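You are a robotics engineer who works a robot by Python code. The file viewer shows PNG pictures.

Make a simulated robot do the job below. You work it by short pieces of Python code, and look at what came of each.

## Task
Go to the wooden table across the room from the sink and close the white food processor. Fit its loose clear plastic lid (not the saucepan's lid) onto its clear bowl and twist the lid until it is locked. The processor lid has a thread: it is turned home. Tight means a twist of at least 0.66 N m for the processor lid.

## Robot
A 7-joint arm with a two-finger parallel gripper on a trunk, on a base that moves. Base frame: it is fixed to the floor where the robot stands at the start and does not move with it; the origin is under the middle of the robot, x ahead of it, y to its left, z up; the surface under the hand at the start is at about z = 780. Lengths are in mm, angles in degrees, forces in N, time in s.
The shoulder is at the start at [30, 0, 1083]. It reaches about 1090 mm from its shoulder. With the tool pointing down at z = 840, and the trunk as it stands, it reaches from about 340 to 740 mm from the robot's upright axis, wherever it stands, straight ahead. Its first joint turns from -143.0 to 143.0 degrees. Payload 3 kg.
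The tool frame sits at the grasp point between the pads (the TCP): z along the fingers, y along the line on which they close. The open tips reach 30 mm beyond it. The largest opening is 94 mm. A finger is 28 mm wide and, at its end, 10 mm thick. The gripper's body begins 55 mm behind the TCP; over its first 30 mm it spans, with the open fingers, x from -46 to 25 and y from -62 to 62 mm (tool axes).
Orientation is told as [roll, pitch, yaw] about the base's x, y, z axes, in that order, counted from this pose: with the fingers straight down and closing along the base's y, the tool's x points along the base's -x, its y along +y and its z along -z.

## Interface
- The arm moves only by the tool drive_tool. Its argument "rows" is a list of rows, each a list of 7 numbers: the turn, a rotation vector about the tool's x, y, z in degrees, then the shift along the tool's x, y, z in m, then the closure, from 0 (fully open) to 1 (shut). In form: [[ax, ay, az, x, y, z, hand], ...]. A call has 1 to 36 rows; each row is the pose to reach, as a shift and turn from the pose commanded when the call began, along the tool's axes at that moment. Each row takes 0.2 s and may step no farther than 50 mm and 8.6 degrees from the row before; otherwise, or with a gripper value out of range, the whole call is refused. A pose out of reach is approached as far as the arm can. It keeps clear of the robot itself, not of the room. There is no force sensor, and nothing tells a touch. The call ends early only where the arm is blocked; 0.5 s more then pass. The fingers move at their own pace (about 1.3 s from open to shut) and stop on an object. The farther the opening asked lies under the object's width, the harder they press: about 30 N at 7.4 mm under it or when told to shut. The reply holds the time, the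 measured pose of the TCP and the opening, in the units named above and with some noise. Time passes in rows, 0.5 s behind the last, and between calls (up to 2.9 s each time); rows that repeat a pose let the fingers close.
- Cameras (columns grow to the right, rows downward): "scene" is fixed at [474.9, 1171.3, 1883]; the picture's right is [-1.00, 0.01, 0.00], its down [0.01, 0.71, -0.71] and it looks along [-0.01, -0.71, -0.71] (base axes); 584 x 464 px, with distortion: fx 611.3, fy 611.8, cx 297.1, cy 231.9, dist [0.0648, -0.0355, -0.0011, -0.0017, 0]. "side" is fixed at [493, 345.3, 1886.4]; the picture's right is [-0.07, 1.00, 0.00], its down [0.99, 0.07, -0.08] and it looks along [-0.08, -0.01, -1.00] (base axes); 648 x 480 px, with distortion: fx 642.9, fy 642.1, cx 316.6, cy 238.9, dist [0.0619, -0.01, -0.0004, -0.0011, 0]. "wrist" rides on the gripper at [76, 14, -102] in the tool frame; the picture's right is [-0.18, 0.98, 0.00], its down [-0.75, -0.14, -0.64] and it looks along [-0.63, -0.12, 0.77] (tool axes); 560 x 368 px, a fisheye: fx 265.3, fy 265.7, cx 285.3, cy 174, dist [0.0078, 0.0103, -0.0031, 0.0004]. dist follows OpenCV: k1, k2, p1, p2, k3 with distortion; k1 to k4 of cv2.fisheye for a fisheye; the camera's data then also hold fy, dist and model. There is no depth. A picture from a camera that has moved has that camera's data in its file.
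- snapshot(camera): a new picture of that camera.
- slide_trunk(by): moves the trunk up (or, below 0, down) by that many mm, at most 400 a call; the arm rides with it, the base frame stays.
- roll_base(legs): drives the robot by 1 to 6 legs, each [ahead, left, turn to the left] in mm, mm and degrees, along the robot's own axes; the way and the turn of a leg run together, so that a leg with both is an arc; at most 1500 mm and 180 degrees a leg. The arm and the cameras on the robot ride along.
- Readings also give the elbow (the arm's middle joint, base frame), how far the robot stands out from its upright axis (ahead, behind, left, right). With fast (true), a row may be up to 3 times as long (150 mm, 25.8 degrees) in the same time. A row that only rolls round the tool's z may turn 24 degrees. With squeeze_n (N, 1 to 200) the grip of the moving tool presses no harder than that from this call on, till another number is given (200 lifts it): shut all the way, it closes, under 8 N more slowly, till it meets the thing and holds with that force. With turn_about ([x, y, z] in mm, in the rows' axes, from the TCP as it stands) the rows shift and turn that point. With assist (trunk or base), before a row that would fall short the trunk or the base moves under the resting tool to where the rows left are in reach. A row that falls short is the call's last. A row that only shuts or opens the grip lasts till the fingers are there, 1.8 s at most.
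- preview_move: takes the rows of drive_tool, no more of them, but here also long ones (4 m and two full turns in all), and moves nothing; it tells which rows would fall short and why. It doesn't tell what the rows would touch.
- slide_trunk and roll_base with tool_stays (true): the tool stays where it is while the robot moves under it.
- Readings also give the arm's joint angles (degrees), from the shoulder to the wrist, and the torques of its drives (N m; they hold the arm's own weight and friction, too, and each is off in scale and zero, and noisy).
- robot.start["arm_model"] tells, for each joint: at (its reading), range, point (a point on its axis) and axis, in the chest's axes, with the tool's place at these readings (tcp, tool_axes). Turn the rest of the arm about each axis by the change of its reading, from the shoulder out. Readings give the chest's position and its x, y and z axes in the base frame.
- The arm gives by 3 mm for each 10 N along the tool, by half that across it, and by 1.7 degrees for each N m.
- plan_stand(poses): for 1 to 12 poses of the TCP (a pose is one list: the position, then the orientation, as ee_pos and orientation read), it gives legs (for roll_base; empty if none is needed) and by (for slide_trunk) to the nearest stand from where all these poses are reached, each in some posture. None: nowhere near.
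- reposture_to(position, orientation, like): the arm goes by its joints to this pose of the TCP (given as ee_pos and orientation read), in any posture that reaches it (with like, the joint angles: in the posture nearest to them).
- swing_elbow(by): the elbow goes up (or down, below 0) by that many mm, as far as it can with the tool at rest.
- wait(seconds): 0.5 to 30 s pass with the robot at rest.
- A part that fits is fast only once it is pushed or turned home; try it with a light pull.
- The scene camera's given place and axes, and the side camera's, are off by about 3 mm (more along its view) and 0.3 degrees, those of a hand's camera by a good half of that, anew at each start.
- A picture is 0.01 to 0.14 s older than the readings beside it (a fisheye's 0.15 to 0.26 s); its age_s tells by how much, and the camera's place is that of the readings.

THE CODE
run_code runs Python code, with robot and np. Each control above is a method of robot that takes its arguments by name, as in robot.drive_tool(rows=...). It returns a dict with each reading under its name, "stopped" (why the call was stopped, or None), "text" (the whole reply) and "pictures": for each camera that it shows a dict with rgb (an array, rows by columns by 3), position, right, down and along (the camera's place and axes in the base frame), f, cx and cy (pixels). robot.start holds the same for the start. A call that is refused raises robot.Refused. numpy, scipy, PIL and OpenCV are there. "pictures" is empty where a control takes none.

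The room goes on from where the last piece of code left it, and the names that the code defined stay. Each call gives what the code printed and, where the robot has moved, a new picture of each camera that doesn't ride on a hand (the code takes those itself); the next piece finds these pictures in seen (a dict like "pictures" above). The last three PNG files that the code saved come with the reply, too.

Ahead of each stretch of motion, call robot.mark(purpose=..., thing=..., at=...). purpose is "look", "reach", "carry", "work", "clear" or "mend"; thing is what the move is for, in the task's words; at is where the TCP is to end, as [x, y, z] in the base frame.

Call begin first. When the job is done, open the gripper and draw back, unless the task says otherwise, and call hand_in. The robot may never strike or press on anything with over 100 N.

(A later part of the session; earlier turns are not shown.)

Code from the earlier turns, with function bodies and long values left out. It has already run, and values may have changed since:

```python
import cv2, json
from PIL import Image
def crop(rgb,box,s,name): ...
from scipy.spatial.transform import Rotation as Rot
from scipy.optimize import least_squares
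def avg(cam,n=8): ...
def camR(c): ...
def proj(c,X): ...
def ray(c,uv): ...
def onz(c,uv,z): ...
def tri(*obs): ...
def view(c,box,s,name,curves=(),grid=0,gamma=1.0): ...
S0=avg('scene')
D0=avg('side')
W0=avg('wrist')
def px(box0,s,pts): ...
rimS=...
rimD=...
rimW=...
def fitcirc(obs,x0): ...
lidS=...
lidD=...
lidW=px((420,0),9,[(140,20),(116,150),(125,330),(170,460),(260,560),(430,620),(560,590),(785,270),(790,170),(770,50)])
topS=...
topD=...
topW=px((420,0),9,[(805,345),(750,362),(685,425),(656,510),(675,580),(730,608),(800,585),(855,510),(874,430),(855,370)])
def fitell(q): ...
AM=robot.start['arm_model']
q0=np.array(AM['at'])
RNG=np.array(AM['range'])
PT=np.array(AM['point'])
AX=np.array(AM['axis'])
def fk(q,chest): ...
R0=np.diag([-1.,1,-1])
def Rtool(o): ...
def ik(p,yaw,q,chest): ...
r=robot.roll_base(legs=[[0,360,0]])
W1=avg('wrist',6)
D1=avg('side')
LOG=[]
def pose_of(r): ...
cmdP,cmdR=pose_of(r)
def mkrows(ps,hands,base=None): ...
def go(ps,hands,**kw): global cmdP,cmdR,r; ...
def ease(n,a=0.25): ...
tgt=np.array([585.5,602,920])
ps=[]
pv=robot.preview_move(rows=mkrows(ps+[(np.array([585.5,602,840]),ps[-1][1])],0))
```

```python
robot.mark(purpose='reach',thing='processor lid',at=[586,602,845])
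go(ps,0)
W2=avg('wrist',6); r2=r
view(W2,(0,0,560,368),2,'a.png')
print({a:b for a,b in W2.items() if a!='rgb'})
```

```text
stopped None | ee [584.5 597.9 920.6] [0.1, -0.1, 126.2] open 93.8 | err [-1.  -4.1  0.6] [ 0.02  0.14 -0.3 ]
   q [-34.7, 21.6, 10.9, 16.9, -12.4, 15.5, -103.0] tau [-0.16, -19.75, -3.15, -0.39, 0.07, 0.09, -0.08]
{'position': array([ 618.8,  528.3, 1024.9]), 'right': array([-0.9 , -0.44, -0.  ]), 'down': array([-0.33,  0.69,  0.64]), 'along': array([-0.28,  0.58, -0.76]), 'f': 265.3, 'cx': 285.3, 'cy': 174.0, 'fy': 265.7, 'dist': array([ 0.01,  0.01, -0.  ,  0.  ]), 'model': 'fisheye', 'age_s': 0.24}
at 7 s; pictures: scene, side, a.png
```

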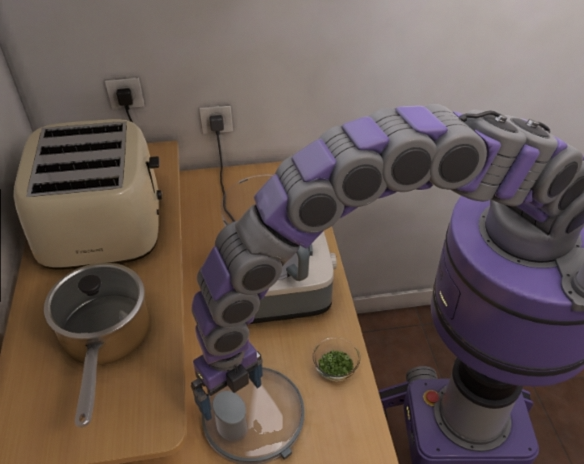

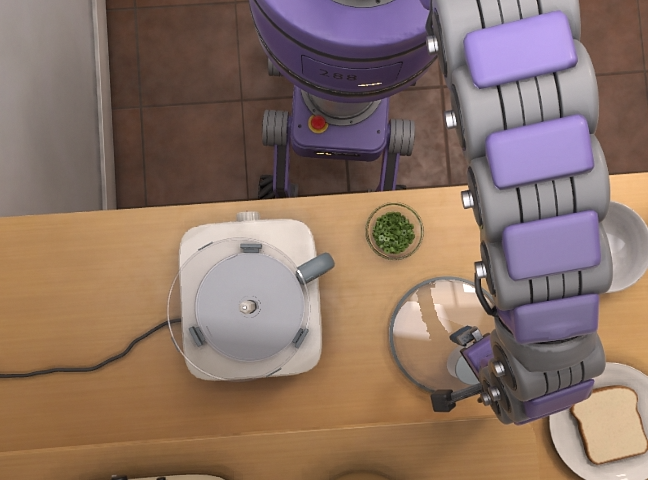

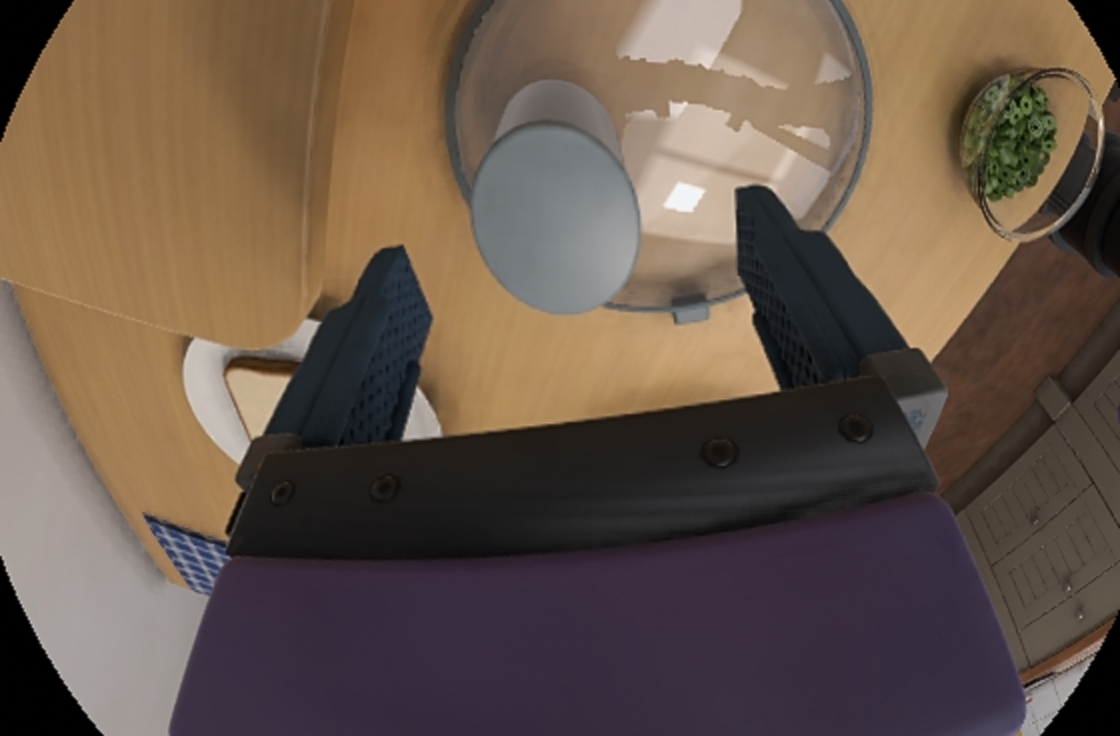

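```python
print(r['text'])
view(W2,(210,0,450,175),5,'a.png',grid=10)
view(W1,(0,10,200,190),5,'b.png',grid=10)
view(W1,(235,0,365,95),8,'c.png',grid=10)
```

```text
t: 7.1
ee_pos: [584.5, 597.9, 920.6]
orientation: [0.1, -0.1, 126.2]
opening: 93.8
joint angles: [-34.7, 21.6, 10.9, 16.9, -12.4, 15.5, -103.0]
joint torques: [-0.16, -19.75, -3.15, -0.39, 0.07, 0.09, -0.08]
elbow: [444.5, 537.2, 1330.6]
joints allow a turn about the tool's z of: [290.0, -60.0]
trunk travel left (down, up): [-175.0, 215.0]
robot x, y, heading: [-0.2, 373.0, 0.0]
stands out: [648.0, 270.0, 288.0, 252.0]
chest position: [2.9, 372.2, 1168.0]
chest axes: [[1.0, -0.0003, -0.0027], [0.0003, 1.0, -0.0022], [0.0027, 0.0022, 1.0]]
at 7 s; pictures: a.png, b.png, c.png
```

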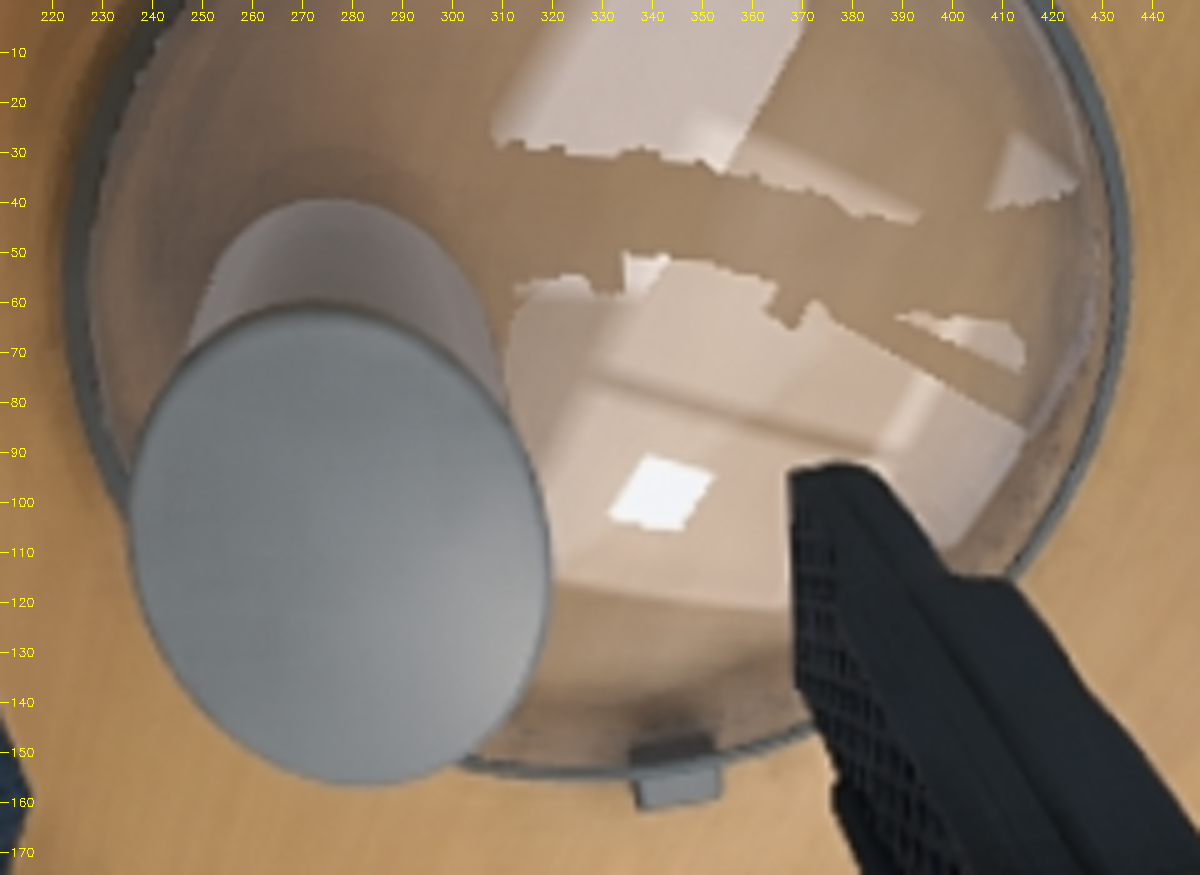

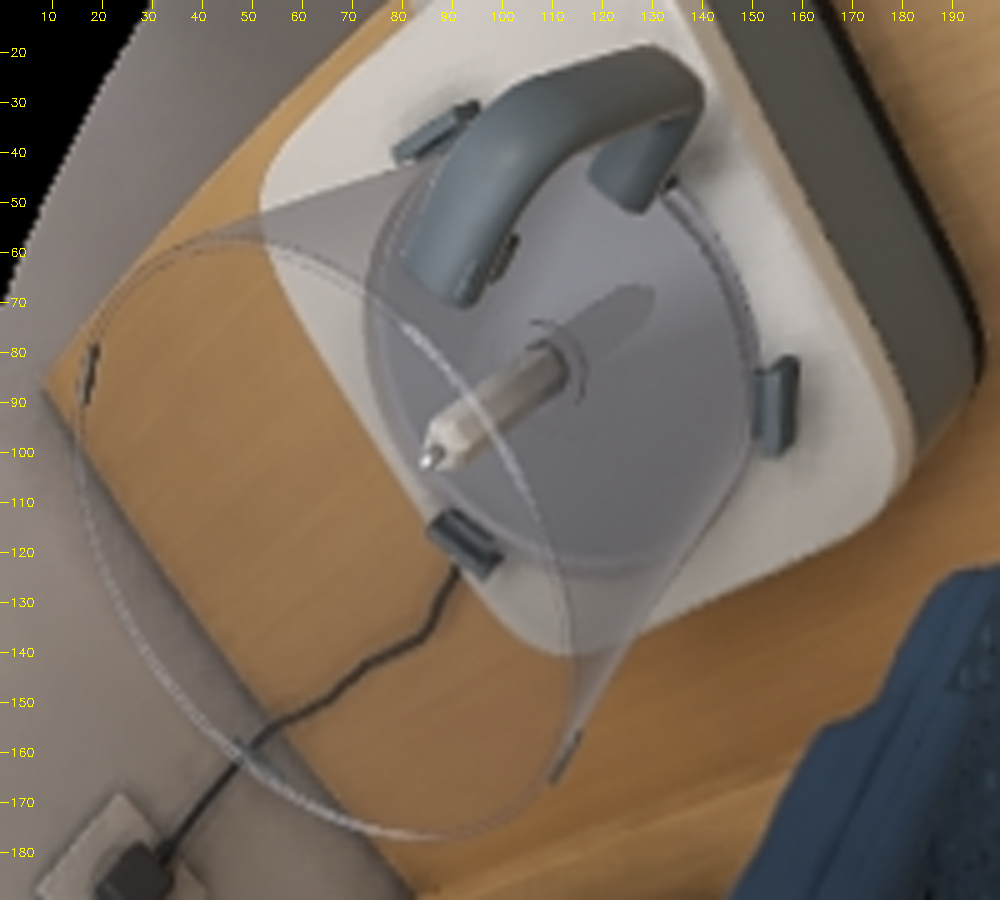

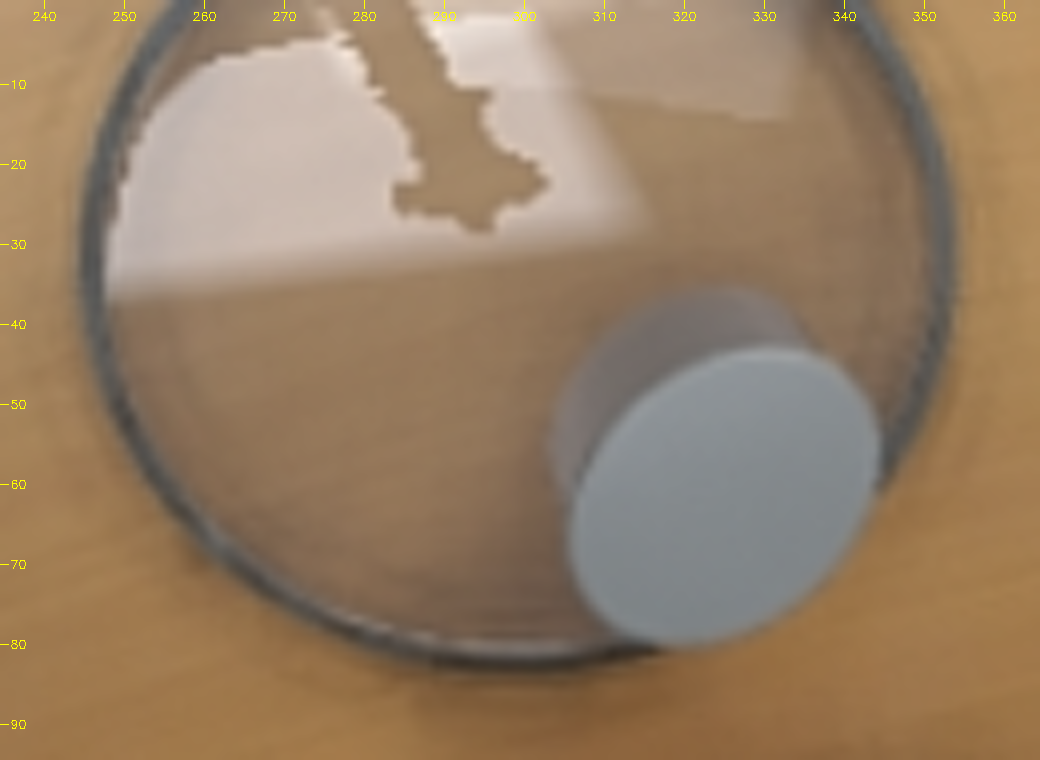

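```python
topW2=px((210,0),5,[(320,309),(250,324),(180,385),(140,460),(131,520),(145,610),(200,705),(280,768),(365,786),(450,765),(520,690),(549,600),(543,520),(505,420),(450,358),(390,320)])
lidW2=px((210,0),5,[(140,8),(95,100),(70,200),(64,290),(80,400),(115,495),(480,773),(570,781),(760,757),(1030,565),(1095,450),(1127,340),(1132,250),(1120,150),(1080,50)])
topW1=px((235,0),8,[(770,346),(700,363),(620,425),(575,500),(570,560),(610,625),(690,647),(770,625),(845,555),(881,460),(860,395),(820,357)])
lidW1=px((235,0),8,[(165,5),(105,110),(79,260),(105,410),(190,545),(330,640),(500,674),(620,663),(925,410),(957,260),(935,110),(880,10)])
rimW1=px((0,10),5,[(230,237),(140,275),(80,440),(100,550),(170,690),(300,800),(420,837),(500,820),(575,660),(560,560),(510,460),(430,345),(330,265)])
def pert(c,d):
    c=dict(c);R=camR(c); c['position']=c['position']+R.T@d[:3]
    Rn=Rot.from_rotvec(np.radians(d[3:6])).as_matrix().T@R
    c['right'],c['down'],c['along']=Rn; return c
def rc(c,uv,p):
    q=onz(c,uv,p[2]); dist=np.linalg.norm(q-c['position'],axis=1)
    return (np.hypot(q[:,0]-p[0],q[:,1]-p[1])-p[3])*c['f']/dist
def re_(c,uv,p):
    q=onz(c,uv,p[2]); dist=np.linalg.norm(q-c['position'],axis=1)
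    d=q[:,:2]-p[:2];co,s=np.cos(np.radians(p[5])),np.sin(np.radians(p[5]))
    return (np.hypot(d@[co,s]/p[3],d@[-s,co]/p[4])-1)*30*c['f']/dist
CAMS={'S':S0,'D':D0,'W0':W0,'W1':W1,'W2':W2}
OBS={'rim':[('S',rimS),('D',rimD),('W0',rimW),('W1',rimW1)],
     'lid':[('S',lidS),('D',lidD),('W0',lidW),('W1',lidW1),('W2',lidW2)],
     'top':[('S',topS),('D',topD),('W0',topW),('W1',topW1),('W2',topW2)]}
PTS={'spindle':[('S',(267.4,226.9)),('D',(244,306.8)),('W0',(331.7,32.9)),('W1',px((0,10),5,(430,460)))],
     'lugA':[('S',(304.4,188.4)),('D',(205,245.7)),('W1',px((0,10),5,(90,374)))],
     'lugB':[('S',(226.1,222.9)),('D',(273.3,372)),('W1',px((0,10),5,(566,757)))],
     'tab':[('S',px((190,355),8,(768,778))),('D',px((380,265),7,(830,250))),('W2',px((210,0),5,(678,787)))]}
def BA():
    wn=[k for k in CAMS if k[0]=='W']
    x0={'S':np.zeros(6),'D':np.zeros(6),'M':np.zeros(6),'rim':np.array([522,245,1040,93.]),'lid':np.array([547,570,792,100.]),'top':np.array([586,602,866,27,35,36.])}
    for k in wn:x0[k]=np.zeros(6)
    for k,o in PTS.items(): x0[k]=tri(*[(CAMS[a],np.array(b)) for a,b in o])[0]
    keys=list(x0);sz=np.cumsum([0]+[len(x0[k]) for k in keys])
    un=lambda x:{k:x[sz[i]:sz[i+1]] for i,k in enumerate(keys)}
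    def cams(v): return {k:(pert(pert(c,v['M']),v[k]) if k[0]=='W' else pert(c,v[k])) for k,c in CAMS.items()}
    def res(x):
        v=un(x);C=cams(v);R=[v['S']/[3,3,5,.3,.3,.3],v['D']/[3,3,5,.3,.3,.3],v['M']/[1.8,1.8,2.5,.18,.18,.18]]
        R+=[v[k]/[.5,.5,.5,.1,.1,.1] for k in wn]
        for n,o in OBS.items():
            for a,uv in o: R.append((re_ if n=='top' else rc)(C[a],uv,v[n])/0.7)
        for n,o in PTS.items():
            for a,uv in o: R.append((proj(C[a],v[n])[0]-uv)/0.7)
        return np.concatenate(R)
    o=least_squares(res,np.concatenate([x0[k] for k in keys]),loss='soft_l1')
    v=un(o.x);sd=un(np.sqrt(np.diag(np.linalg.inv(o.jac.T@o.jac))))
    for k in keys: print(k,v[k],'+-',sd[k])
    print('rms',np.sqrt(np.mean(o.fun**2)))
    return v,cams(v)
V,C=BA()
d=V['top'][:2]-V['lid'][:2];print(np.hypot(*d),np.degrees(np.arctan2(d[1],d[0])))
for k,c0 in (('tab','lid'),('lugA','rim'),('lugB','rim')):
    d=V[k][:2]-V[c0][:2];print(k,np.hypot(*d),np.degrees(np.arctan2(d[1],d[0])))
# fingertips in tool frame
p2,R2=pose_of(r2)
def totool(c,p,R):
    c=dict(c);c['position']=R.T@(c['position']-p)
    for k in('right','down','along'):c[k]=R.T@c[k]
    return c
for cc in (W2,C['W2']):
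    ct=totool(cc,p2,R2);print(ct['position'],onz(ct,[(367.5,94),(201,123)],30))
```

```text
S [ 0.89  2.17 -4.92 -0.12  0.17 -0.03] +- [2.85 3.44 4.28 0.16 0.14 0.14]
D [-0.64  1.22 -7.05 -0.06  0.12 -0.04] +- [2.29 2.58 4.36 0.16 0.14 0.17]
M [-2.    0.8   4.32  0.01  0.01  0.06] +- [1.39 1.79 2.51 0.14 0.14 0.13]
rim [ 523.28  244.87 1035.85   94.04] +- [1.11 0.92 3.33 0.51]
lid [549.67 574.74 790.31 100.4 ] +- [1.06 1.36 3.54 0.49]
top [588.77 606.33 865.16  27.19  35.61  35.73] +- [1.1  1.41 3.3  0.24 0.32 1.11]
W0 [ 0.63  0.08 -0.27 -0.01  0.38  0.24] +- [1.   0.48 0.57 0.09 0.22 0.16]
W1 [-3.18  0.18 -0.01 -0.02 -0.12 -0.05] +- [2.86 0.5  0.48 0.09 0.15 0.1 ]
W2 [-0.   -0.21  0.45  0.04 -0.02 -0.03] +- [0.5  0.56 0.75 0.11 0.1  0.1 ]
spindle [522.96 244.92 968.92] +- [1.21 1.08 3.73]
lugA [ 443.2   192.83 1031.05] +- [1.26 1.63 3.7 ]
lugB [ 603.02  297.51 1031.04] +- [1.47 1.31 3.61]
tab [485.26 657.39 788.9 ] +- [1.29 1.76 3.82]
rms 0.7873469614090817
50.2673666924298 38.928749795974255
tab 104.77764097645482 127.93058380374796
lugA 95.49719462301938 -146.97859442186706
lugB 95.55089591852635 33.428896770538444
[  76.24   13.61 -104.41] [[ 14.02  48.14  30.  ]
 [ 12.98 -49.28  30.  ]]
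[  73.15   11.   -101.14] [[ 12.53  44.72  30.  ]
 [ 11.58 -50.29  30.  ]]
at 7 s; pictures: none, as the robot has not moved
```

```python
W2t=totool(W2,p2,R2)
LOOSE={'W1':3.0}
def BA(extra=None):
    wn=[k for k in CAMS if k[0]=='W']
    x0={'S':np.zeros(6),'D':np.zeros(6),'M':np.zeros(6),'rim':np.array([522,245,1040,93.]),'lid':np.array([547,570,792,100.]),'top':np.array([586,602,866,27,35,36.])}
    for k in wn:x0[k]=np.zeros(6)
    for k,o in PTS.items(): x0[k]=tri(*[(CAMS[a],np.array(b)) for a,b in o])[0]
    keys=list(x0);sz=np.cumsum([0]+[len(x0[k]) for k in keys])
    un=lambda x:{k:x[sz[i]:sz[i+1]] for i,k in enumerate(keys)}
    def cams(v): return {k:(pert(pert(c,v['M']),v[k]) if k[0]=='W' else pert(c,v[k])) for k,c in CAMS.items()}
    def res(x):
        v=un(x);C=cams(v);R=[v['S']/[3,3,5,.3,.3,.3],v['D']/[3,3,5,.3,.3,.3],v['M']/[1.8,1.8,2.5,.18,.18,.18]]
        R+=[v[k]/np.array([.8,.8,.8,.15,.15,.15])/LOOSE.get(k,1) for k in wn]
        f=onz(pert(W2t,v['M']),[(367.5,94),(201,123)],30); R.append([(f[0,1]+f[1,1])/1.0,(f[0,0]-f[1,0])/1.0])
        for n,o in OBS.items():
            for a,uv in o: R.append((re_ if n=='top' else rc)(C[a],uv,v[n])/0.7)
        for n,o in PTS.items():
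            for a,uv in o: R.append((proj(C[a],v[n])[0]-uv)/0.7)
        return np.concatenate(R)
    o=least_squares(res,np.concatenate([x0[k] for k in keys]))
    v=un(o.x);sd=un(np.sqrt(np.diag(np.linalg.inv(o.jac.T@o.jac))))
    for k in keys: print(k,v[k],'+-',sd[k])
    print('rms',np.sqrt(np.mean(o.fun**2)))
    return v,cams(v)
V,C=BA()
d=V['top'][:2]-V['lid'][:2];print(np.hypot(*d),np.degrees(np.arctan2(d[1],d[0])))
print('tube in tool',R2.T@(V['top'][:3]-p2))
for z in (862,866,870):
    e,_=fitell(onz(W2,topW2,z));print(z,e,R2.T@(np.r_[e[:2],z]-p2))
def circ(x,y,z,rad,n=120,b=None,ang=0):
    t=np.linspace(0,2*np.pi,n,endpoint=False);b=rad if b is None else b;a=np.radians(ang)
    u,v=rad*np.cos(t),b*np.sin(t)
    return np.c_[x+u*np.cos(a)-v*np.sin(a),y+u*np.sin(a)+v*np.cos(a),np.full(n,z)]
T=V['top']
view(C['S'],(190,355,320,464),8,'a.png',curves=[(circ(*V['lid']),(255,0,0))]+[(circ(T[0],T[1],z,T[3]-2,40,T[4]-2,T[5]),c) for z,c in((800,(0,255,0)),(810,(0,0,255)))])
view(C['W2'],(210,0,450,175),5,'b.png',curves=[(circ(*V['lid']),(255,0,0))]+[(circ(T[0],T[1],z,T[3]-2,40,T[4]-2,T[5]),c) for z,c in((800,(0,255,0)),(810,(0,0,255)))])
```

```text
S [ 1.07  1.07 -0.16 -0.07  0.2  -0.  ] +- [2.61 2.58 3.03 0.12 0.13 0.15]
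D [ 0.12  1.19 -2.97 -0.03  0.06  0.03] +- [2.05 2.33 2.58 0.15 0.13 0.17]
M [0.19 0.74 2.44 0.03 0.09 0.12] +- [0.58 1.36 1.72 0.14 0.13 0.13]
rim [ 522.    245.4  1039.13   93.28] +- [0.92 0.81 2.23 0.3 ]
lid [548.64 572.38 793.1   99.85] +- [0.92 1.04 2.64 0.36]
top [587.57 603.8  867.78  26.98  35.33  35.62] +- [0.86 1.05 2.46 0.2  0.27 1.02]
W0 [ 0.43  0.22 -0.47 -0.05  0.07  0.1 ] +- [0.75 0.74 0.73 0.14 0.12 0.12]
W1 [-8.08  1.17  1.17  0.03 -0.19 -0.06] +- [1.37 1.48 1.28 0.22 0.18 0.15]
W2 [-0.19 -0.06  0.62  0.05 -0.04 -0.07] +- [0.75 0.75 0.75 0.14 0.14 0.14]
spindle [521.66 245.35 972.54] +- [1.04 1.01 2.65]
lugA [ 442.57  193.78 1034.28] +- [1.19 1.47 2.71]
lugB [ 601.21  297.38 1034.04] +- [1.13 1.27 2.64]
tab [484.62 654.6  791.66] +- [1.21 1.33 2.96]
rms 0.5931655254474582
50.02985269477211 38.90316642638467
tube in tool [-2.85 -6.06 52.82]
862 [587.21 605.51  28.29  37.17  34.95] [-4.44 -6.79 58.6 ]
866 [587.99 603.61  27.6   36.26  34.95] [-2.46 -6.29 54.59]
870 [588.76 601.72  26.9   35.34  34.95] [-0.47 -5.78 50.59]
at 7 s; pictures: a.png, b.png
```

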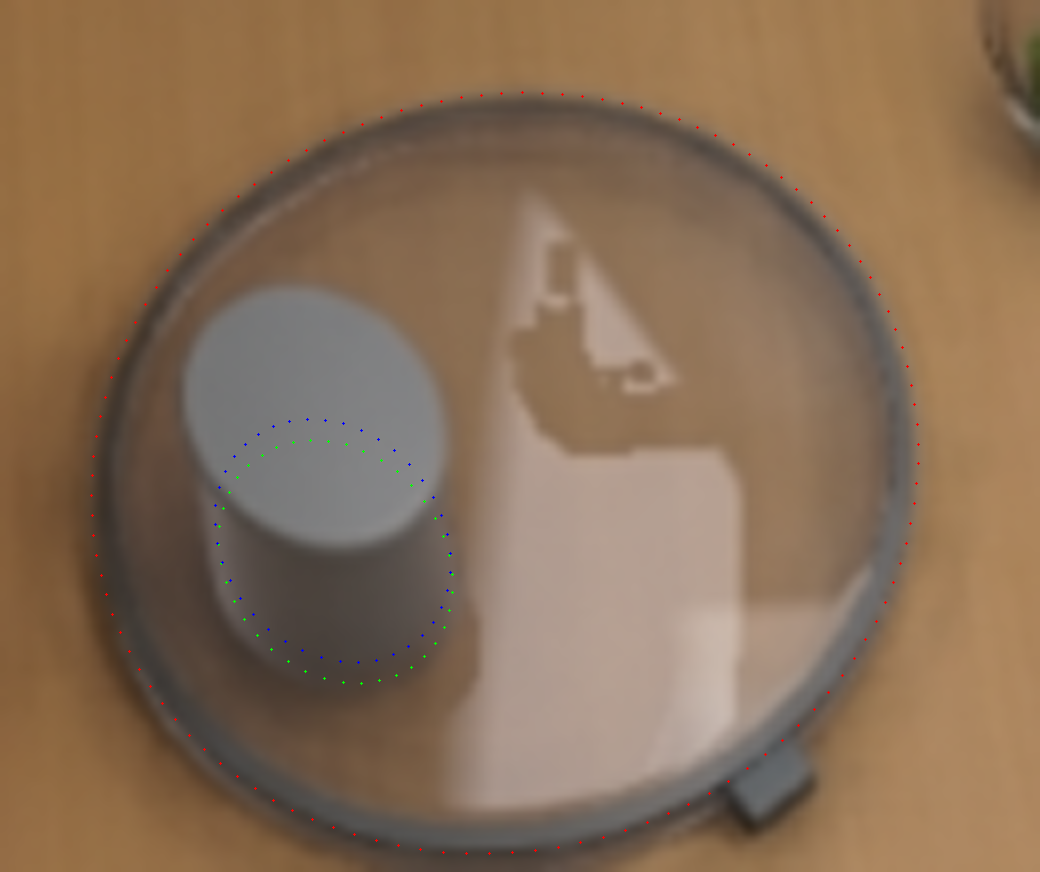

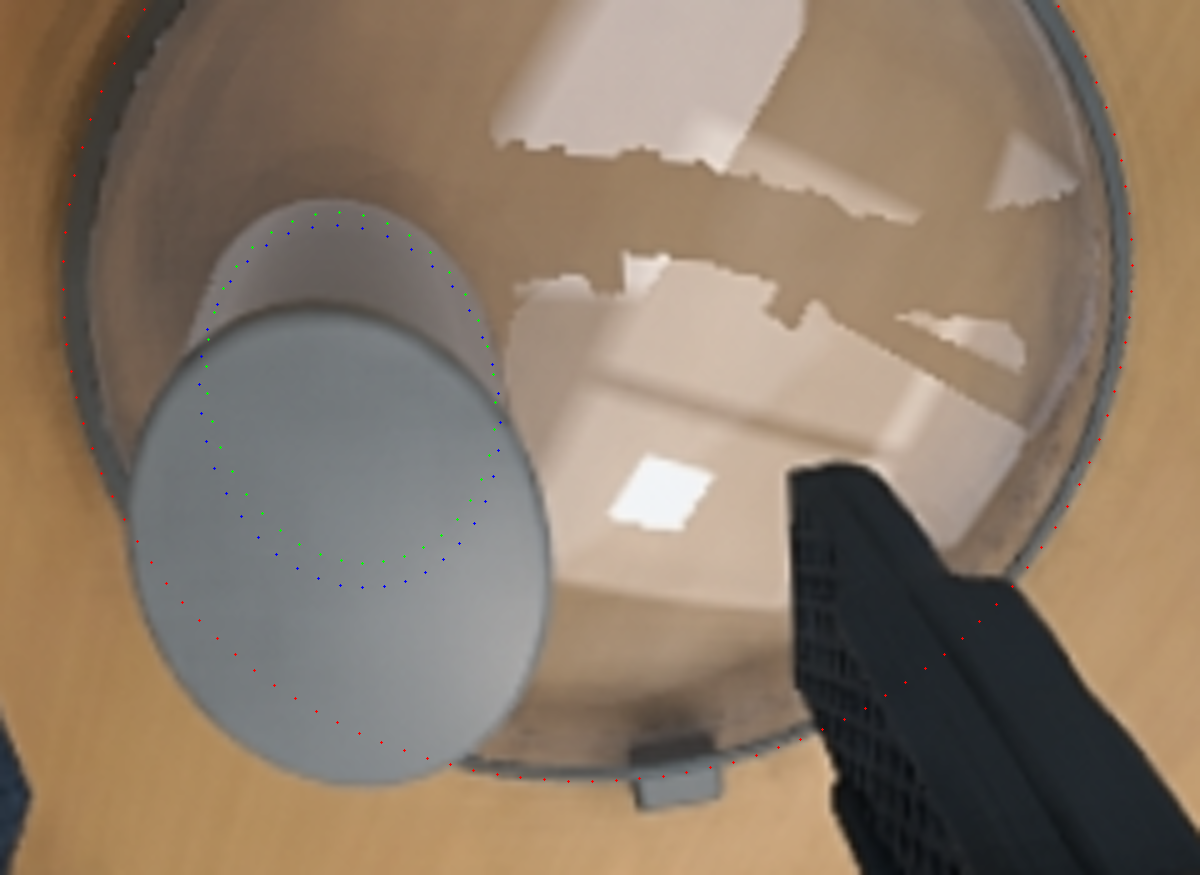

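```python
cmdP,cmdR=pose_of(r)
robot.mark(purpose='reach',thing='processor lid',at=[587.6,603.8,842])
tgt=np.array([587.6,603.8,842]);ps=[];hs=[]
for s in ease(6,0.35):
    sx=min(1,s*2.5);ps.append((cmdP+(tgt-cmdP)*[sx,sx,s],Rtool([0.1*(1-sx),-0.1*(1-sx),126.2+0.8*sx])));hs.append(0.2*s)
ps.append(ps[-1]);hs.append(1)
go(ps,hs)
W3=avg('wrist',6); r3=r
view(W3,(0,0,560,368),2,'a.png')
```

```text
stopped None | ee [587.3 605.7 843.9] [0.0, 0.1, 127.2] open 52.9 | err [-0.3  1.9  1.9] [-0.08 -0.06  0.2 ]
   q [-36.0, 25.3, 10.8, 15.3, -7.6, 14.1, -106.4] tau [-0.85, -17.07, -1.76, 2.83, 0.01, -0.8, -0.07]
at 10 s; pictures: scene, side, a.png
```

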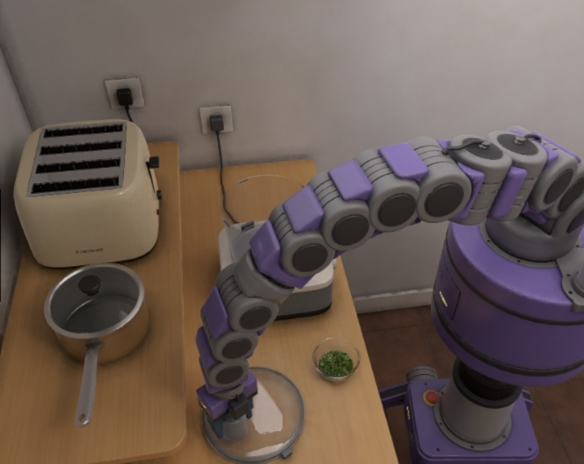

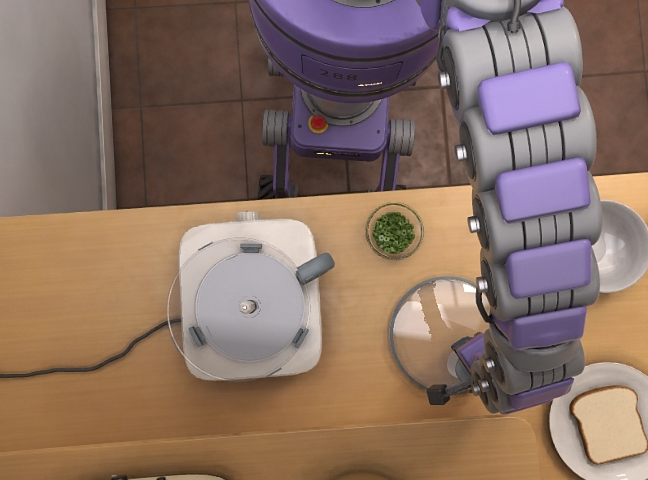

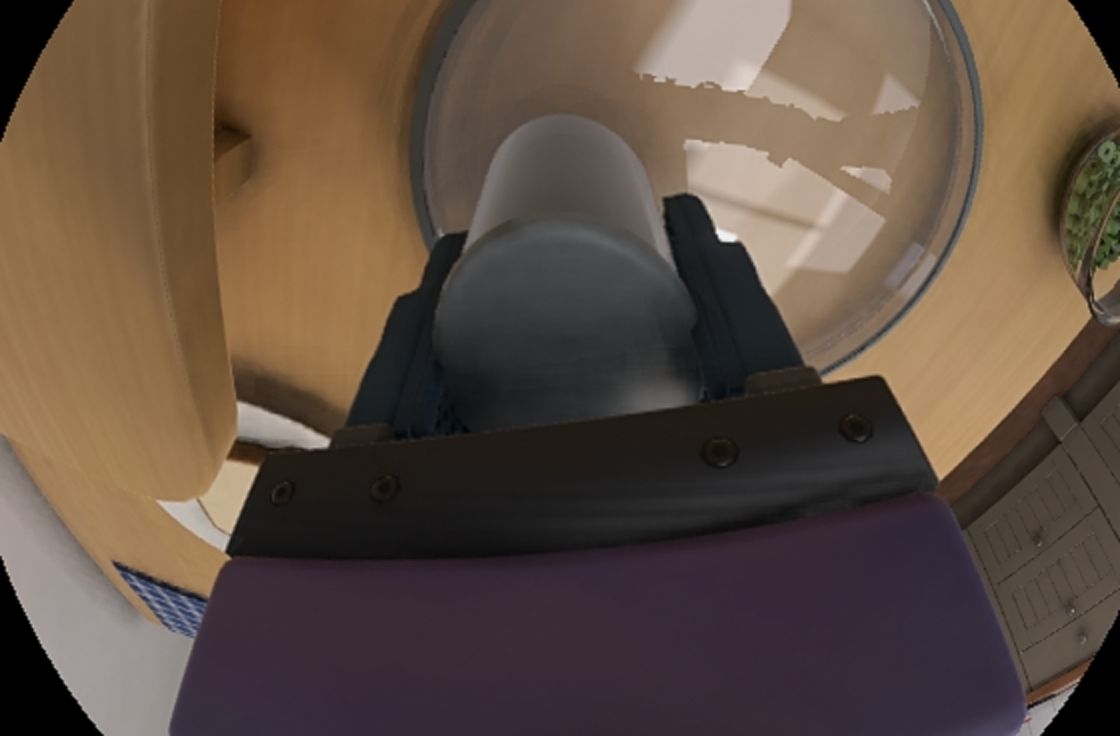

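```python
from scipy.ndimage import map_coordinates, gaussian_filter
p3,R3=pose_of(r3)
Wt=pert(W2t,V['M'])   # calibrated wrist camera in the tool frame
def wcam(img,p=None,R=None):
    c=dict(Wt);c['rgb']=img['rgb']
    if p is not None:
        c['position']=p+R@Wt['position']
        for k in('right','down','along'):c[k]=R@Wt[k]
    return c
print(totool(W3,p3,R3)['position'],W2t['position'],Wt['position'])
lc=R3.T@(V['lid'][:3]-p3);print('lid centre in tool',lc)
view(wcam(W3),(195,0,505,200),4,'a.png',grid=10,curves=[(circ(*lc,99.85),(255,0,0))],gamma=0.7)
psi0=153
Rp=Rtool([0,0,psi0]); BC=V['rim'][:2].copy()
hov=np.r_[BC-(Rp@lc)[:2],1132];print(hov)
from scipy.interpolate import PchipInterpolator
way=np.array([cmdP,cmdP+[0,0,40],cmdP+[-5,-3,130],[575,575,1075],[563,505,1138],[550,400,1150],hov])
L=np.r_[0,np.cumsum(np.linalg.norm(np.diff(way,axis=0),axis=1))];f=PchipInterpolator(L/L[-1],way)
ps=[]
for s in ease(21,0.25):
    u=np.clip((s-0.15)/0.8,0,1);u=u*u*(3-2*u)
    ps.append((f(s),Rtool([0,0,127+(psi0-127)*u])))
print(np.array([p for p,_ in ps]))
print(robot.preview_move(rows=mkrows(ps,1))['text'])
```

```text
[  76.26   14.56 -103.57] [  76.24   13.61 -104.41] [  74.1    13.4  -103.02]
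lid centre in tool [ 3.08 50.94 50.8 ]
[ 542.39  292.18 1132.  ]
[[ 587.6   603.8   845.35]
 [ 587.6   603.8   855.32]
 [ 587.6   603.8   871.91]
 [ 587.41  603.72  895.13]
 [ 585.94  603.02  925.05]
 [ 583.45  601.5   959.51]
 [ 581.22  598.47  994.28]
 [ 578.94  591.08 1029.82]
 [ 576.3   580.3  1062.72]
 [ 572.9   565.21 1091.31]
 [ 568.39  539.65 1118.77]
 [ 563.69  509.61 1136.69]
 [ 559.19  478.28 1143.24]
 [ 554.64  443.23 1147.8 ]
 [ 550.71  407.55 1149.92]
 [ 547.7   373.45 1148.79]
 [ 545.43  344.15 1144.84]
 [ 543.92  321.38 1140.06]
 [ 543.    305.13 1135.83]
 [ 542.53  295.4  1132.99]
 [ 542.39  292.18 1132.  ]]
every row is in reach
at 10 s; pictures: scene, side, a.png
```

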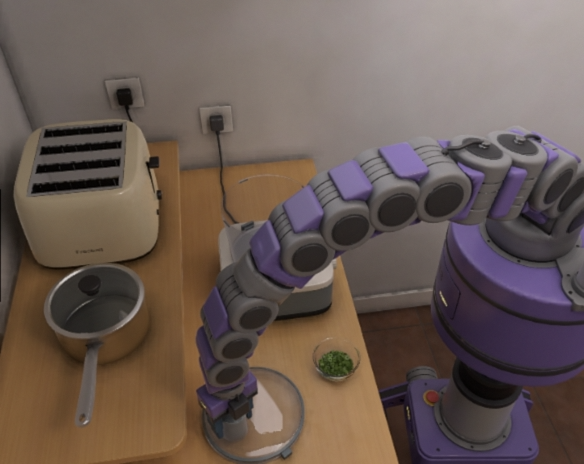

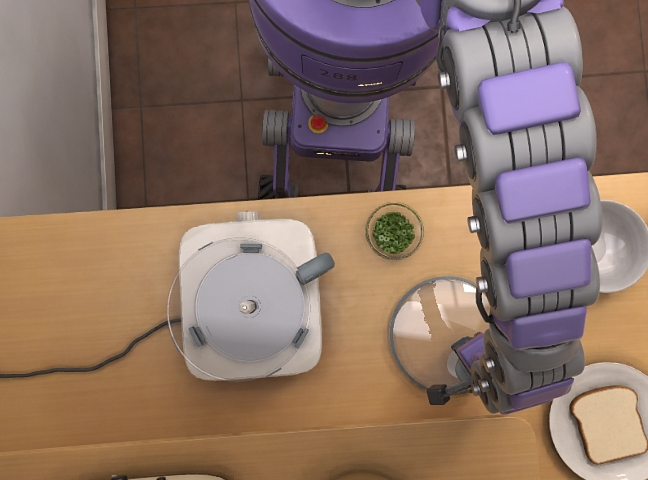

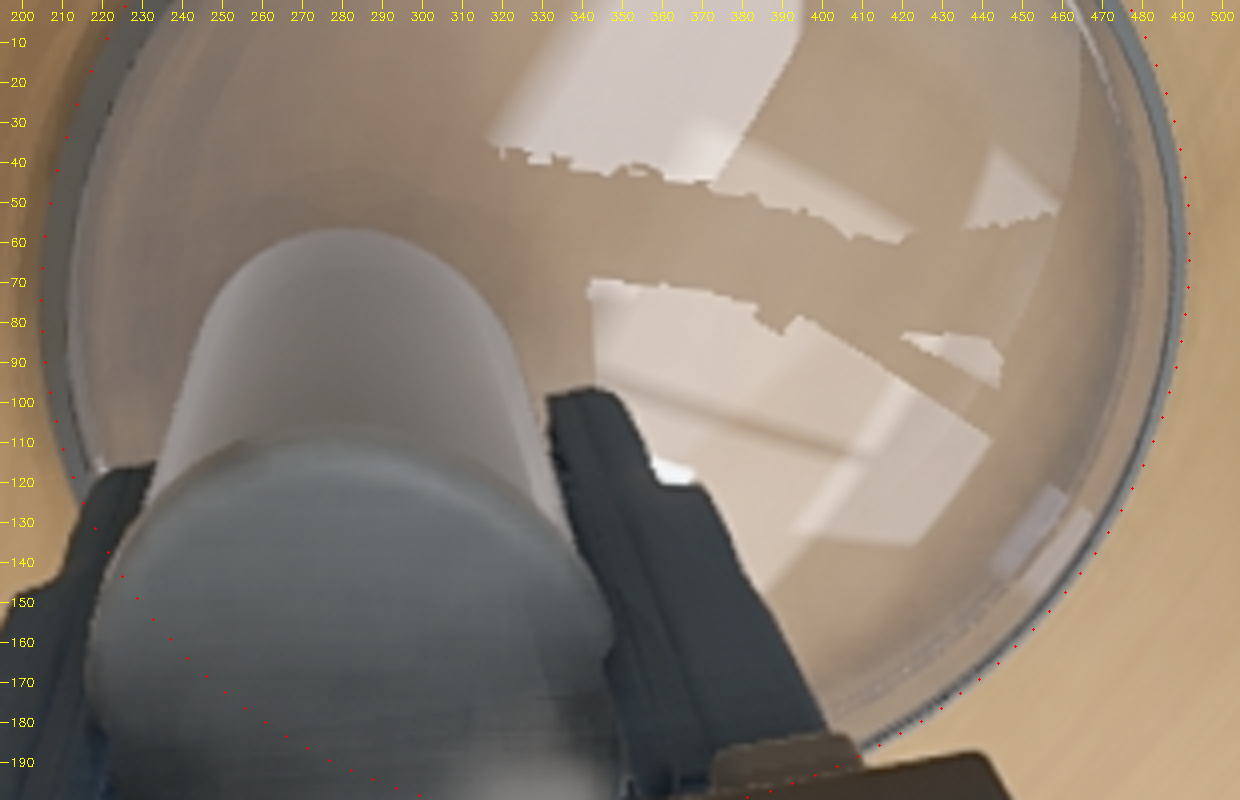

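```python
robot.mark(purpose='carry',thing='processor lid',at=[542,292,1092])
go(ps,1)
W4=avg('wrist',8); r4=r; S4=avg('scene'); D4=avg('side')
p4,R4=pose_of(r4)
print(r['text'])
view(wcam(W4),(170,0,520,220),4,'a.png',grid=10,curves=[(circ(*lc,99.85),(255,0,0)),((circ(*V['rim'])-p4)@R4,(0,255,0))],gamma=0.8)
S4c=pert(S4,V['S']);D4c=pert(D4,V['D'])
view(S4c,(200,100,340,260),6,'b.png',grid=10,curves=[(circ(*lc,99.85)@R4.T+p4,(255,0,0)),(circ(*V['rim']),(0,255,0))],gamma=0.8)
```

```text
stopped None | ee [ 542.4  291.1 1131.7] [0.0, -0.1, 152.9] open 52.9 | err [ 0.01 -1.08 -0.3 ] [ 0.05  0.09 -0.1 ]
   q [-11.0, 9.9, 19.7, 20.8, -37.1, 21.8, -146.6] tau [-0.13, -18.52, -7.27, -2.11, 0.0, -0.05, 0.07]
t: 14.8
ee_pos: [542.4, 291.1, 1131.7]
orientation: [0.0, -0.1, 152.9]
opening: 52.9
joint angles: [-11.0, 9.9, 19.7, 20.8, -37.1, 21.8, -146.6]
joint torques: [-0.13, -18.52, -7.27, -2.11, 0.0, -0.05, 0.07]
elbow: [349.3, 269.1, 1494.5]
joints allow a turn about the tool's z of: [350.0, -20.0]
trunk travel left (down, up): [-175.0, 215.0]
robot x, y, heading: [-0.2, 373.0, 0.0]
stands out: [631.0, 270.0, 253.0, 252.0]
chest position: [1.0, 370.3, 1168.9]
chest axes: [[1.0, -0.0003, -0.0025], [0.0003, 1.0, 0.0], [0.0025, 0.0, 1.0]]
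at 15 s; pictures: scene, side, a.png, b.png
```

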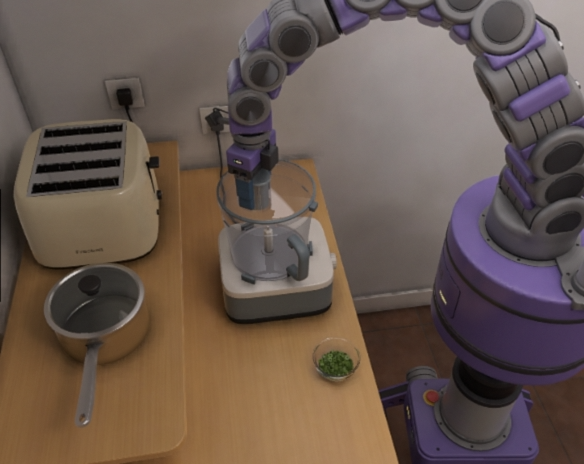

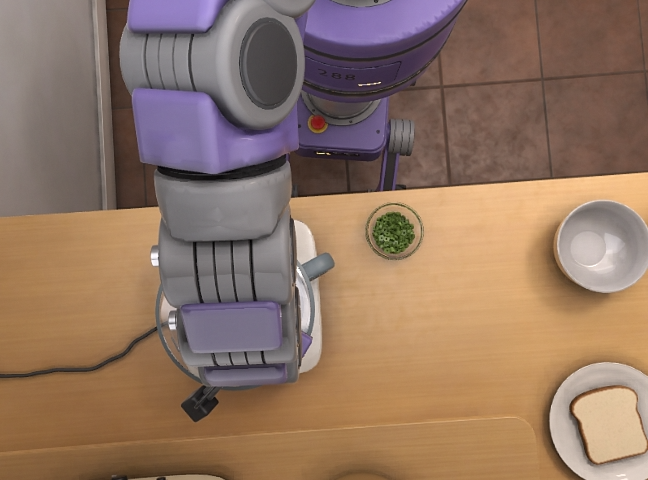

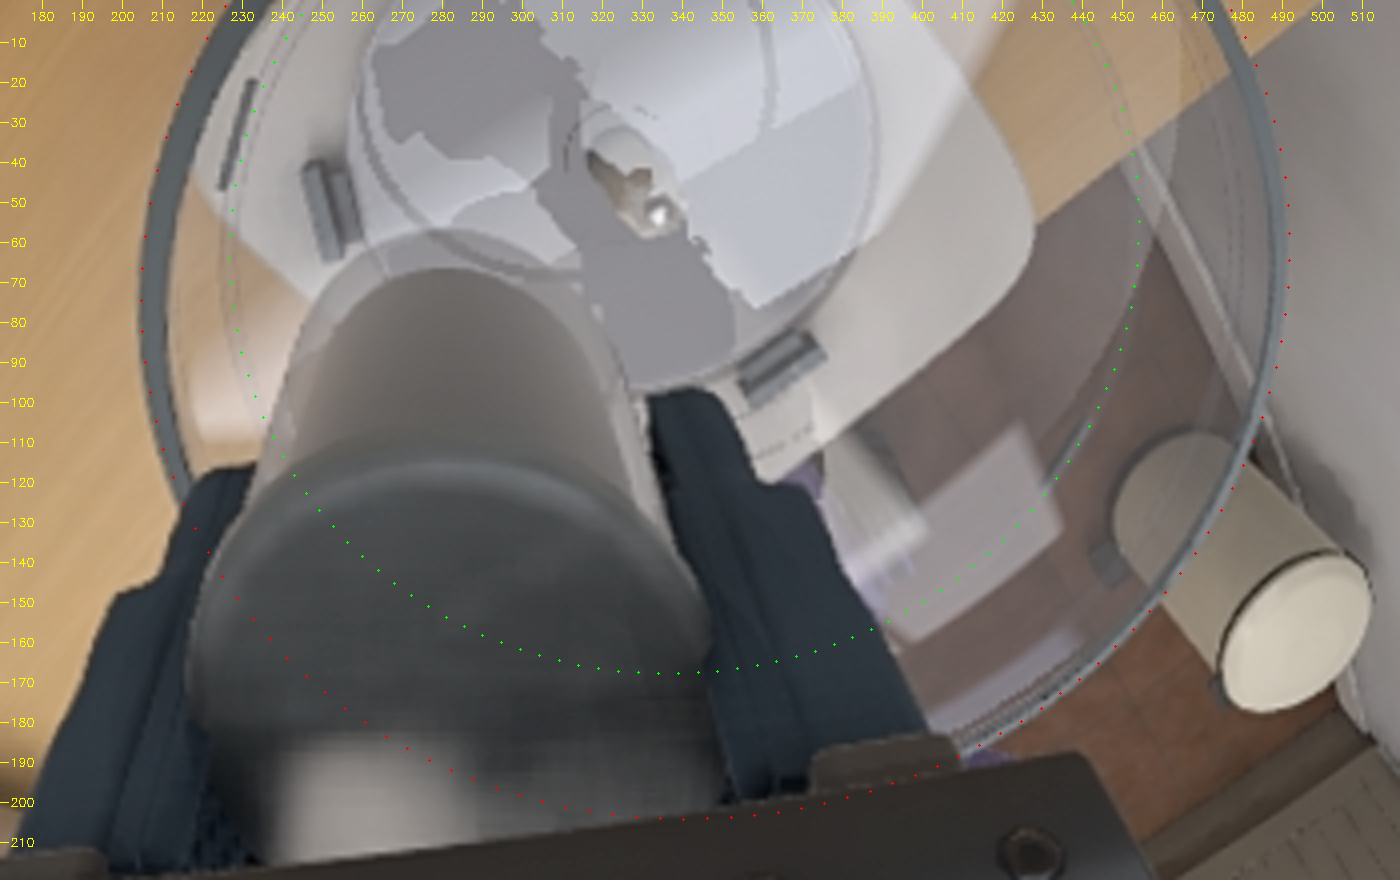

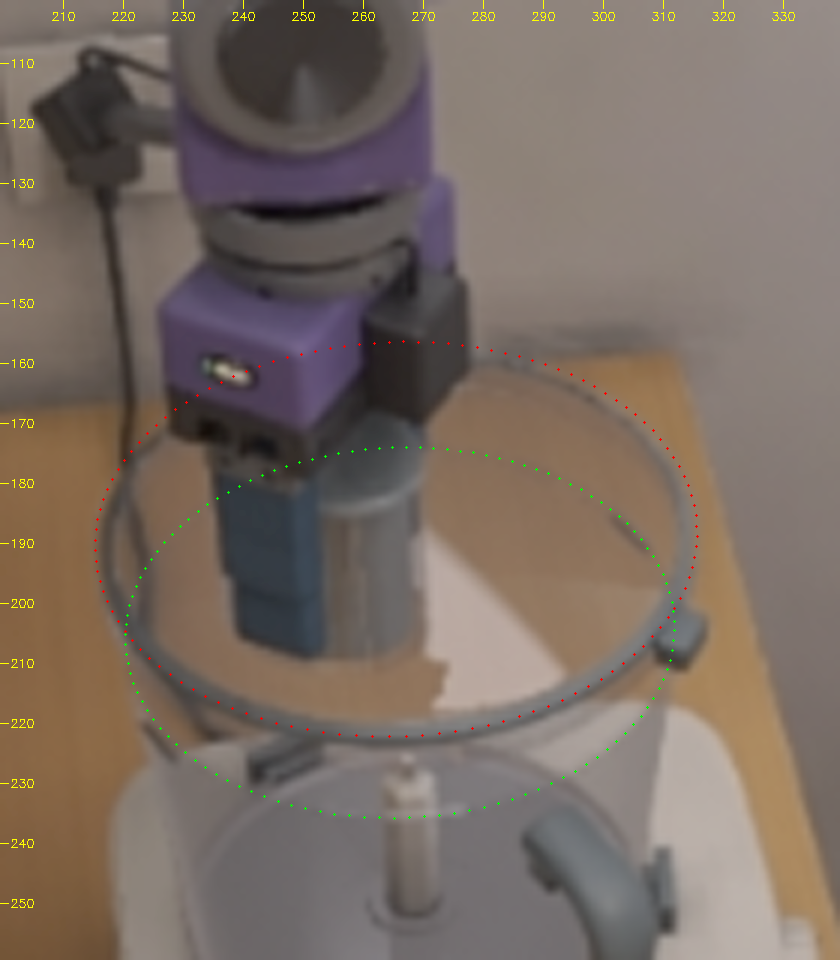

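```python
def unwrap(c,cx,cy,z,r0,half=10,sc=8,gain=2.0):
    A=np.radians(np.arange(0,360,0.3));dr=np.arange(half,-half-1e-6,-1/sc)
    X=np.stack([cx+np.outer(r0+dr,np.cos(A)),cy+np.outer(r0+dr,np.sin(A)),np.full((len(dr),len(A)),z)],-1)
    uv=proj(c,X.reshape(-1,3)).reshape(len(dr),len(A),2).astype(np.float32)
    im=cv2.remap(c['rgb'],uv[...,0],uv[...,1],cv2.INTER_CUBIC).astype(float)
    m=cv2.GaussianBlur(im,(0,0),15); im=np.clip(0.5*m+64+(im-m)*gain,0,255).astype(np.uint8)
    im=np.ascontiguousarray(im)
    for a in range(0,360,30): cv2.putText(im,str(a),(int(a/0.3),10),0,0.35,(255,255,0),1)
    for k in (-5,0,5): im[int((half-k)*sc),::(6 if k==0 else 20)]=(255,0,0)
    return im
Wc=wcam(W4,p4,R4);lw=R4@lc+p4;print('lid centre now',lw,'bowl',V['rim'])
ims=[unwrap(Wc,*lw,99.85),unwrap(Wc,*V['rim'],gain=4),unwrap(S4c,*lw,99.85),unwrap(D4c,*lw,99.85),unwrap(pert(D1,V['D']),*V['rim'],gain=4),unwrap(C['W0'],*V['rim'],gain=3)]
Image.fromarray(np.vstack([np.pad(i,((0,4),(0,0),(0,0))) for i in ims])).save('a.png')
```

```text
lid centre now [ 521.86  244.39 1080.89] bowl [ 522.    245.4  1039.13   93.28]
at 15 s; pictures: a.png
```

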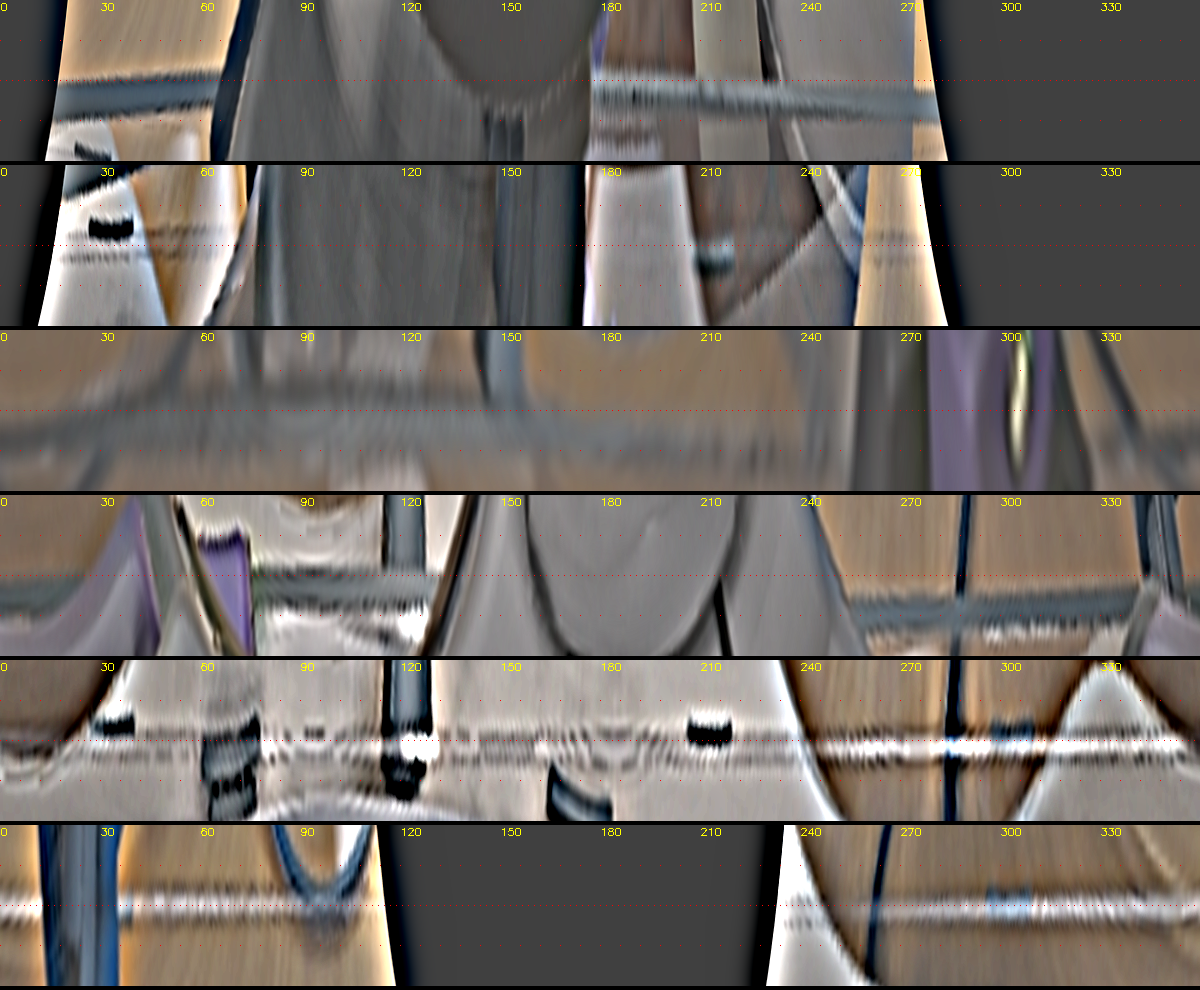

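```python
robot.mark(purpose='carry',thing='processor lid',at=[543,291.5,1094])
tgt=cmdP+[0.5,-0.7,0];tgt[2]=1094
ps=[(cmdP+(tgt-cmdP)*[min(1,2*s),min(1,2*s),s],cmdR) for s in (0.15,0.4,0.6,0.75,0.86,0.94,1.0)]
go(ps,1)
def look(name='a.png'):
    global Wn,Sn,Dn,pn,Rn
    Wn=avg('wrist',6);Sn=pert(avg('scene',6),V['S']);Dn=pert(avg('side',4),V['D']);pn,Rn=pose_of(r)
    view(wcam(Wn),(170,0,520,220),3,'a.png',curves=[(circ(*lc,99.85),(255,0,0)),((circ(*V['rim'])-pn)@Rn,(0,255,0))],gamma=0.8)
    view(Sn,(200,140,345,330),6,'b.png',grid=10,gamma=0.8)
look()
```

```text
stopped None | ee [ 542.6  290.5 1094.7] [0.0, -0.1, 152.6] open 52.9 | err [-0.29 -0.98  0.7 ] [ 0.05  0.09 -0.4 ]
   q [-9.9, 11.1, 19.6, 21.6, -37.8, 19.9, -145.4] tau [-1.78, -21.34, -8.21, -9.24, -0.07, -5.72, -0.15]
at 17 s; pictures: scene, side, a.png, b.png
```

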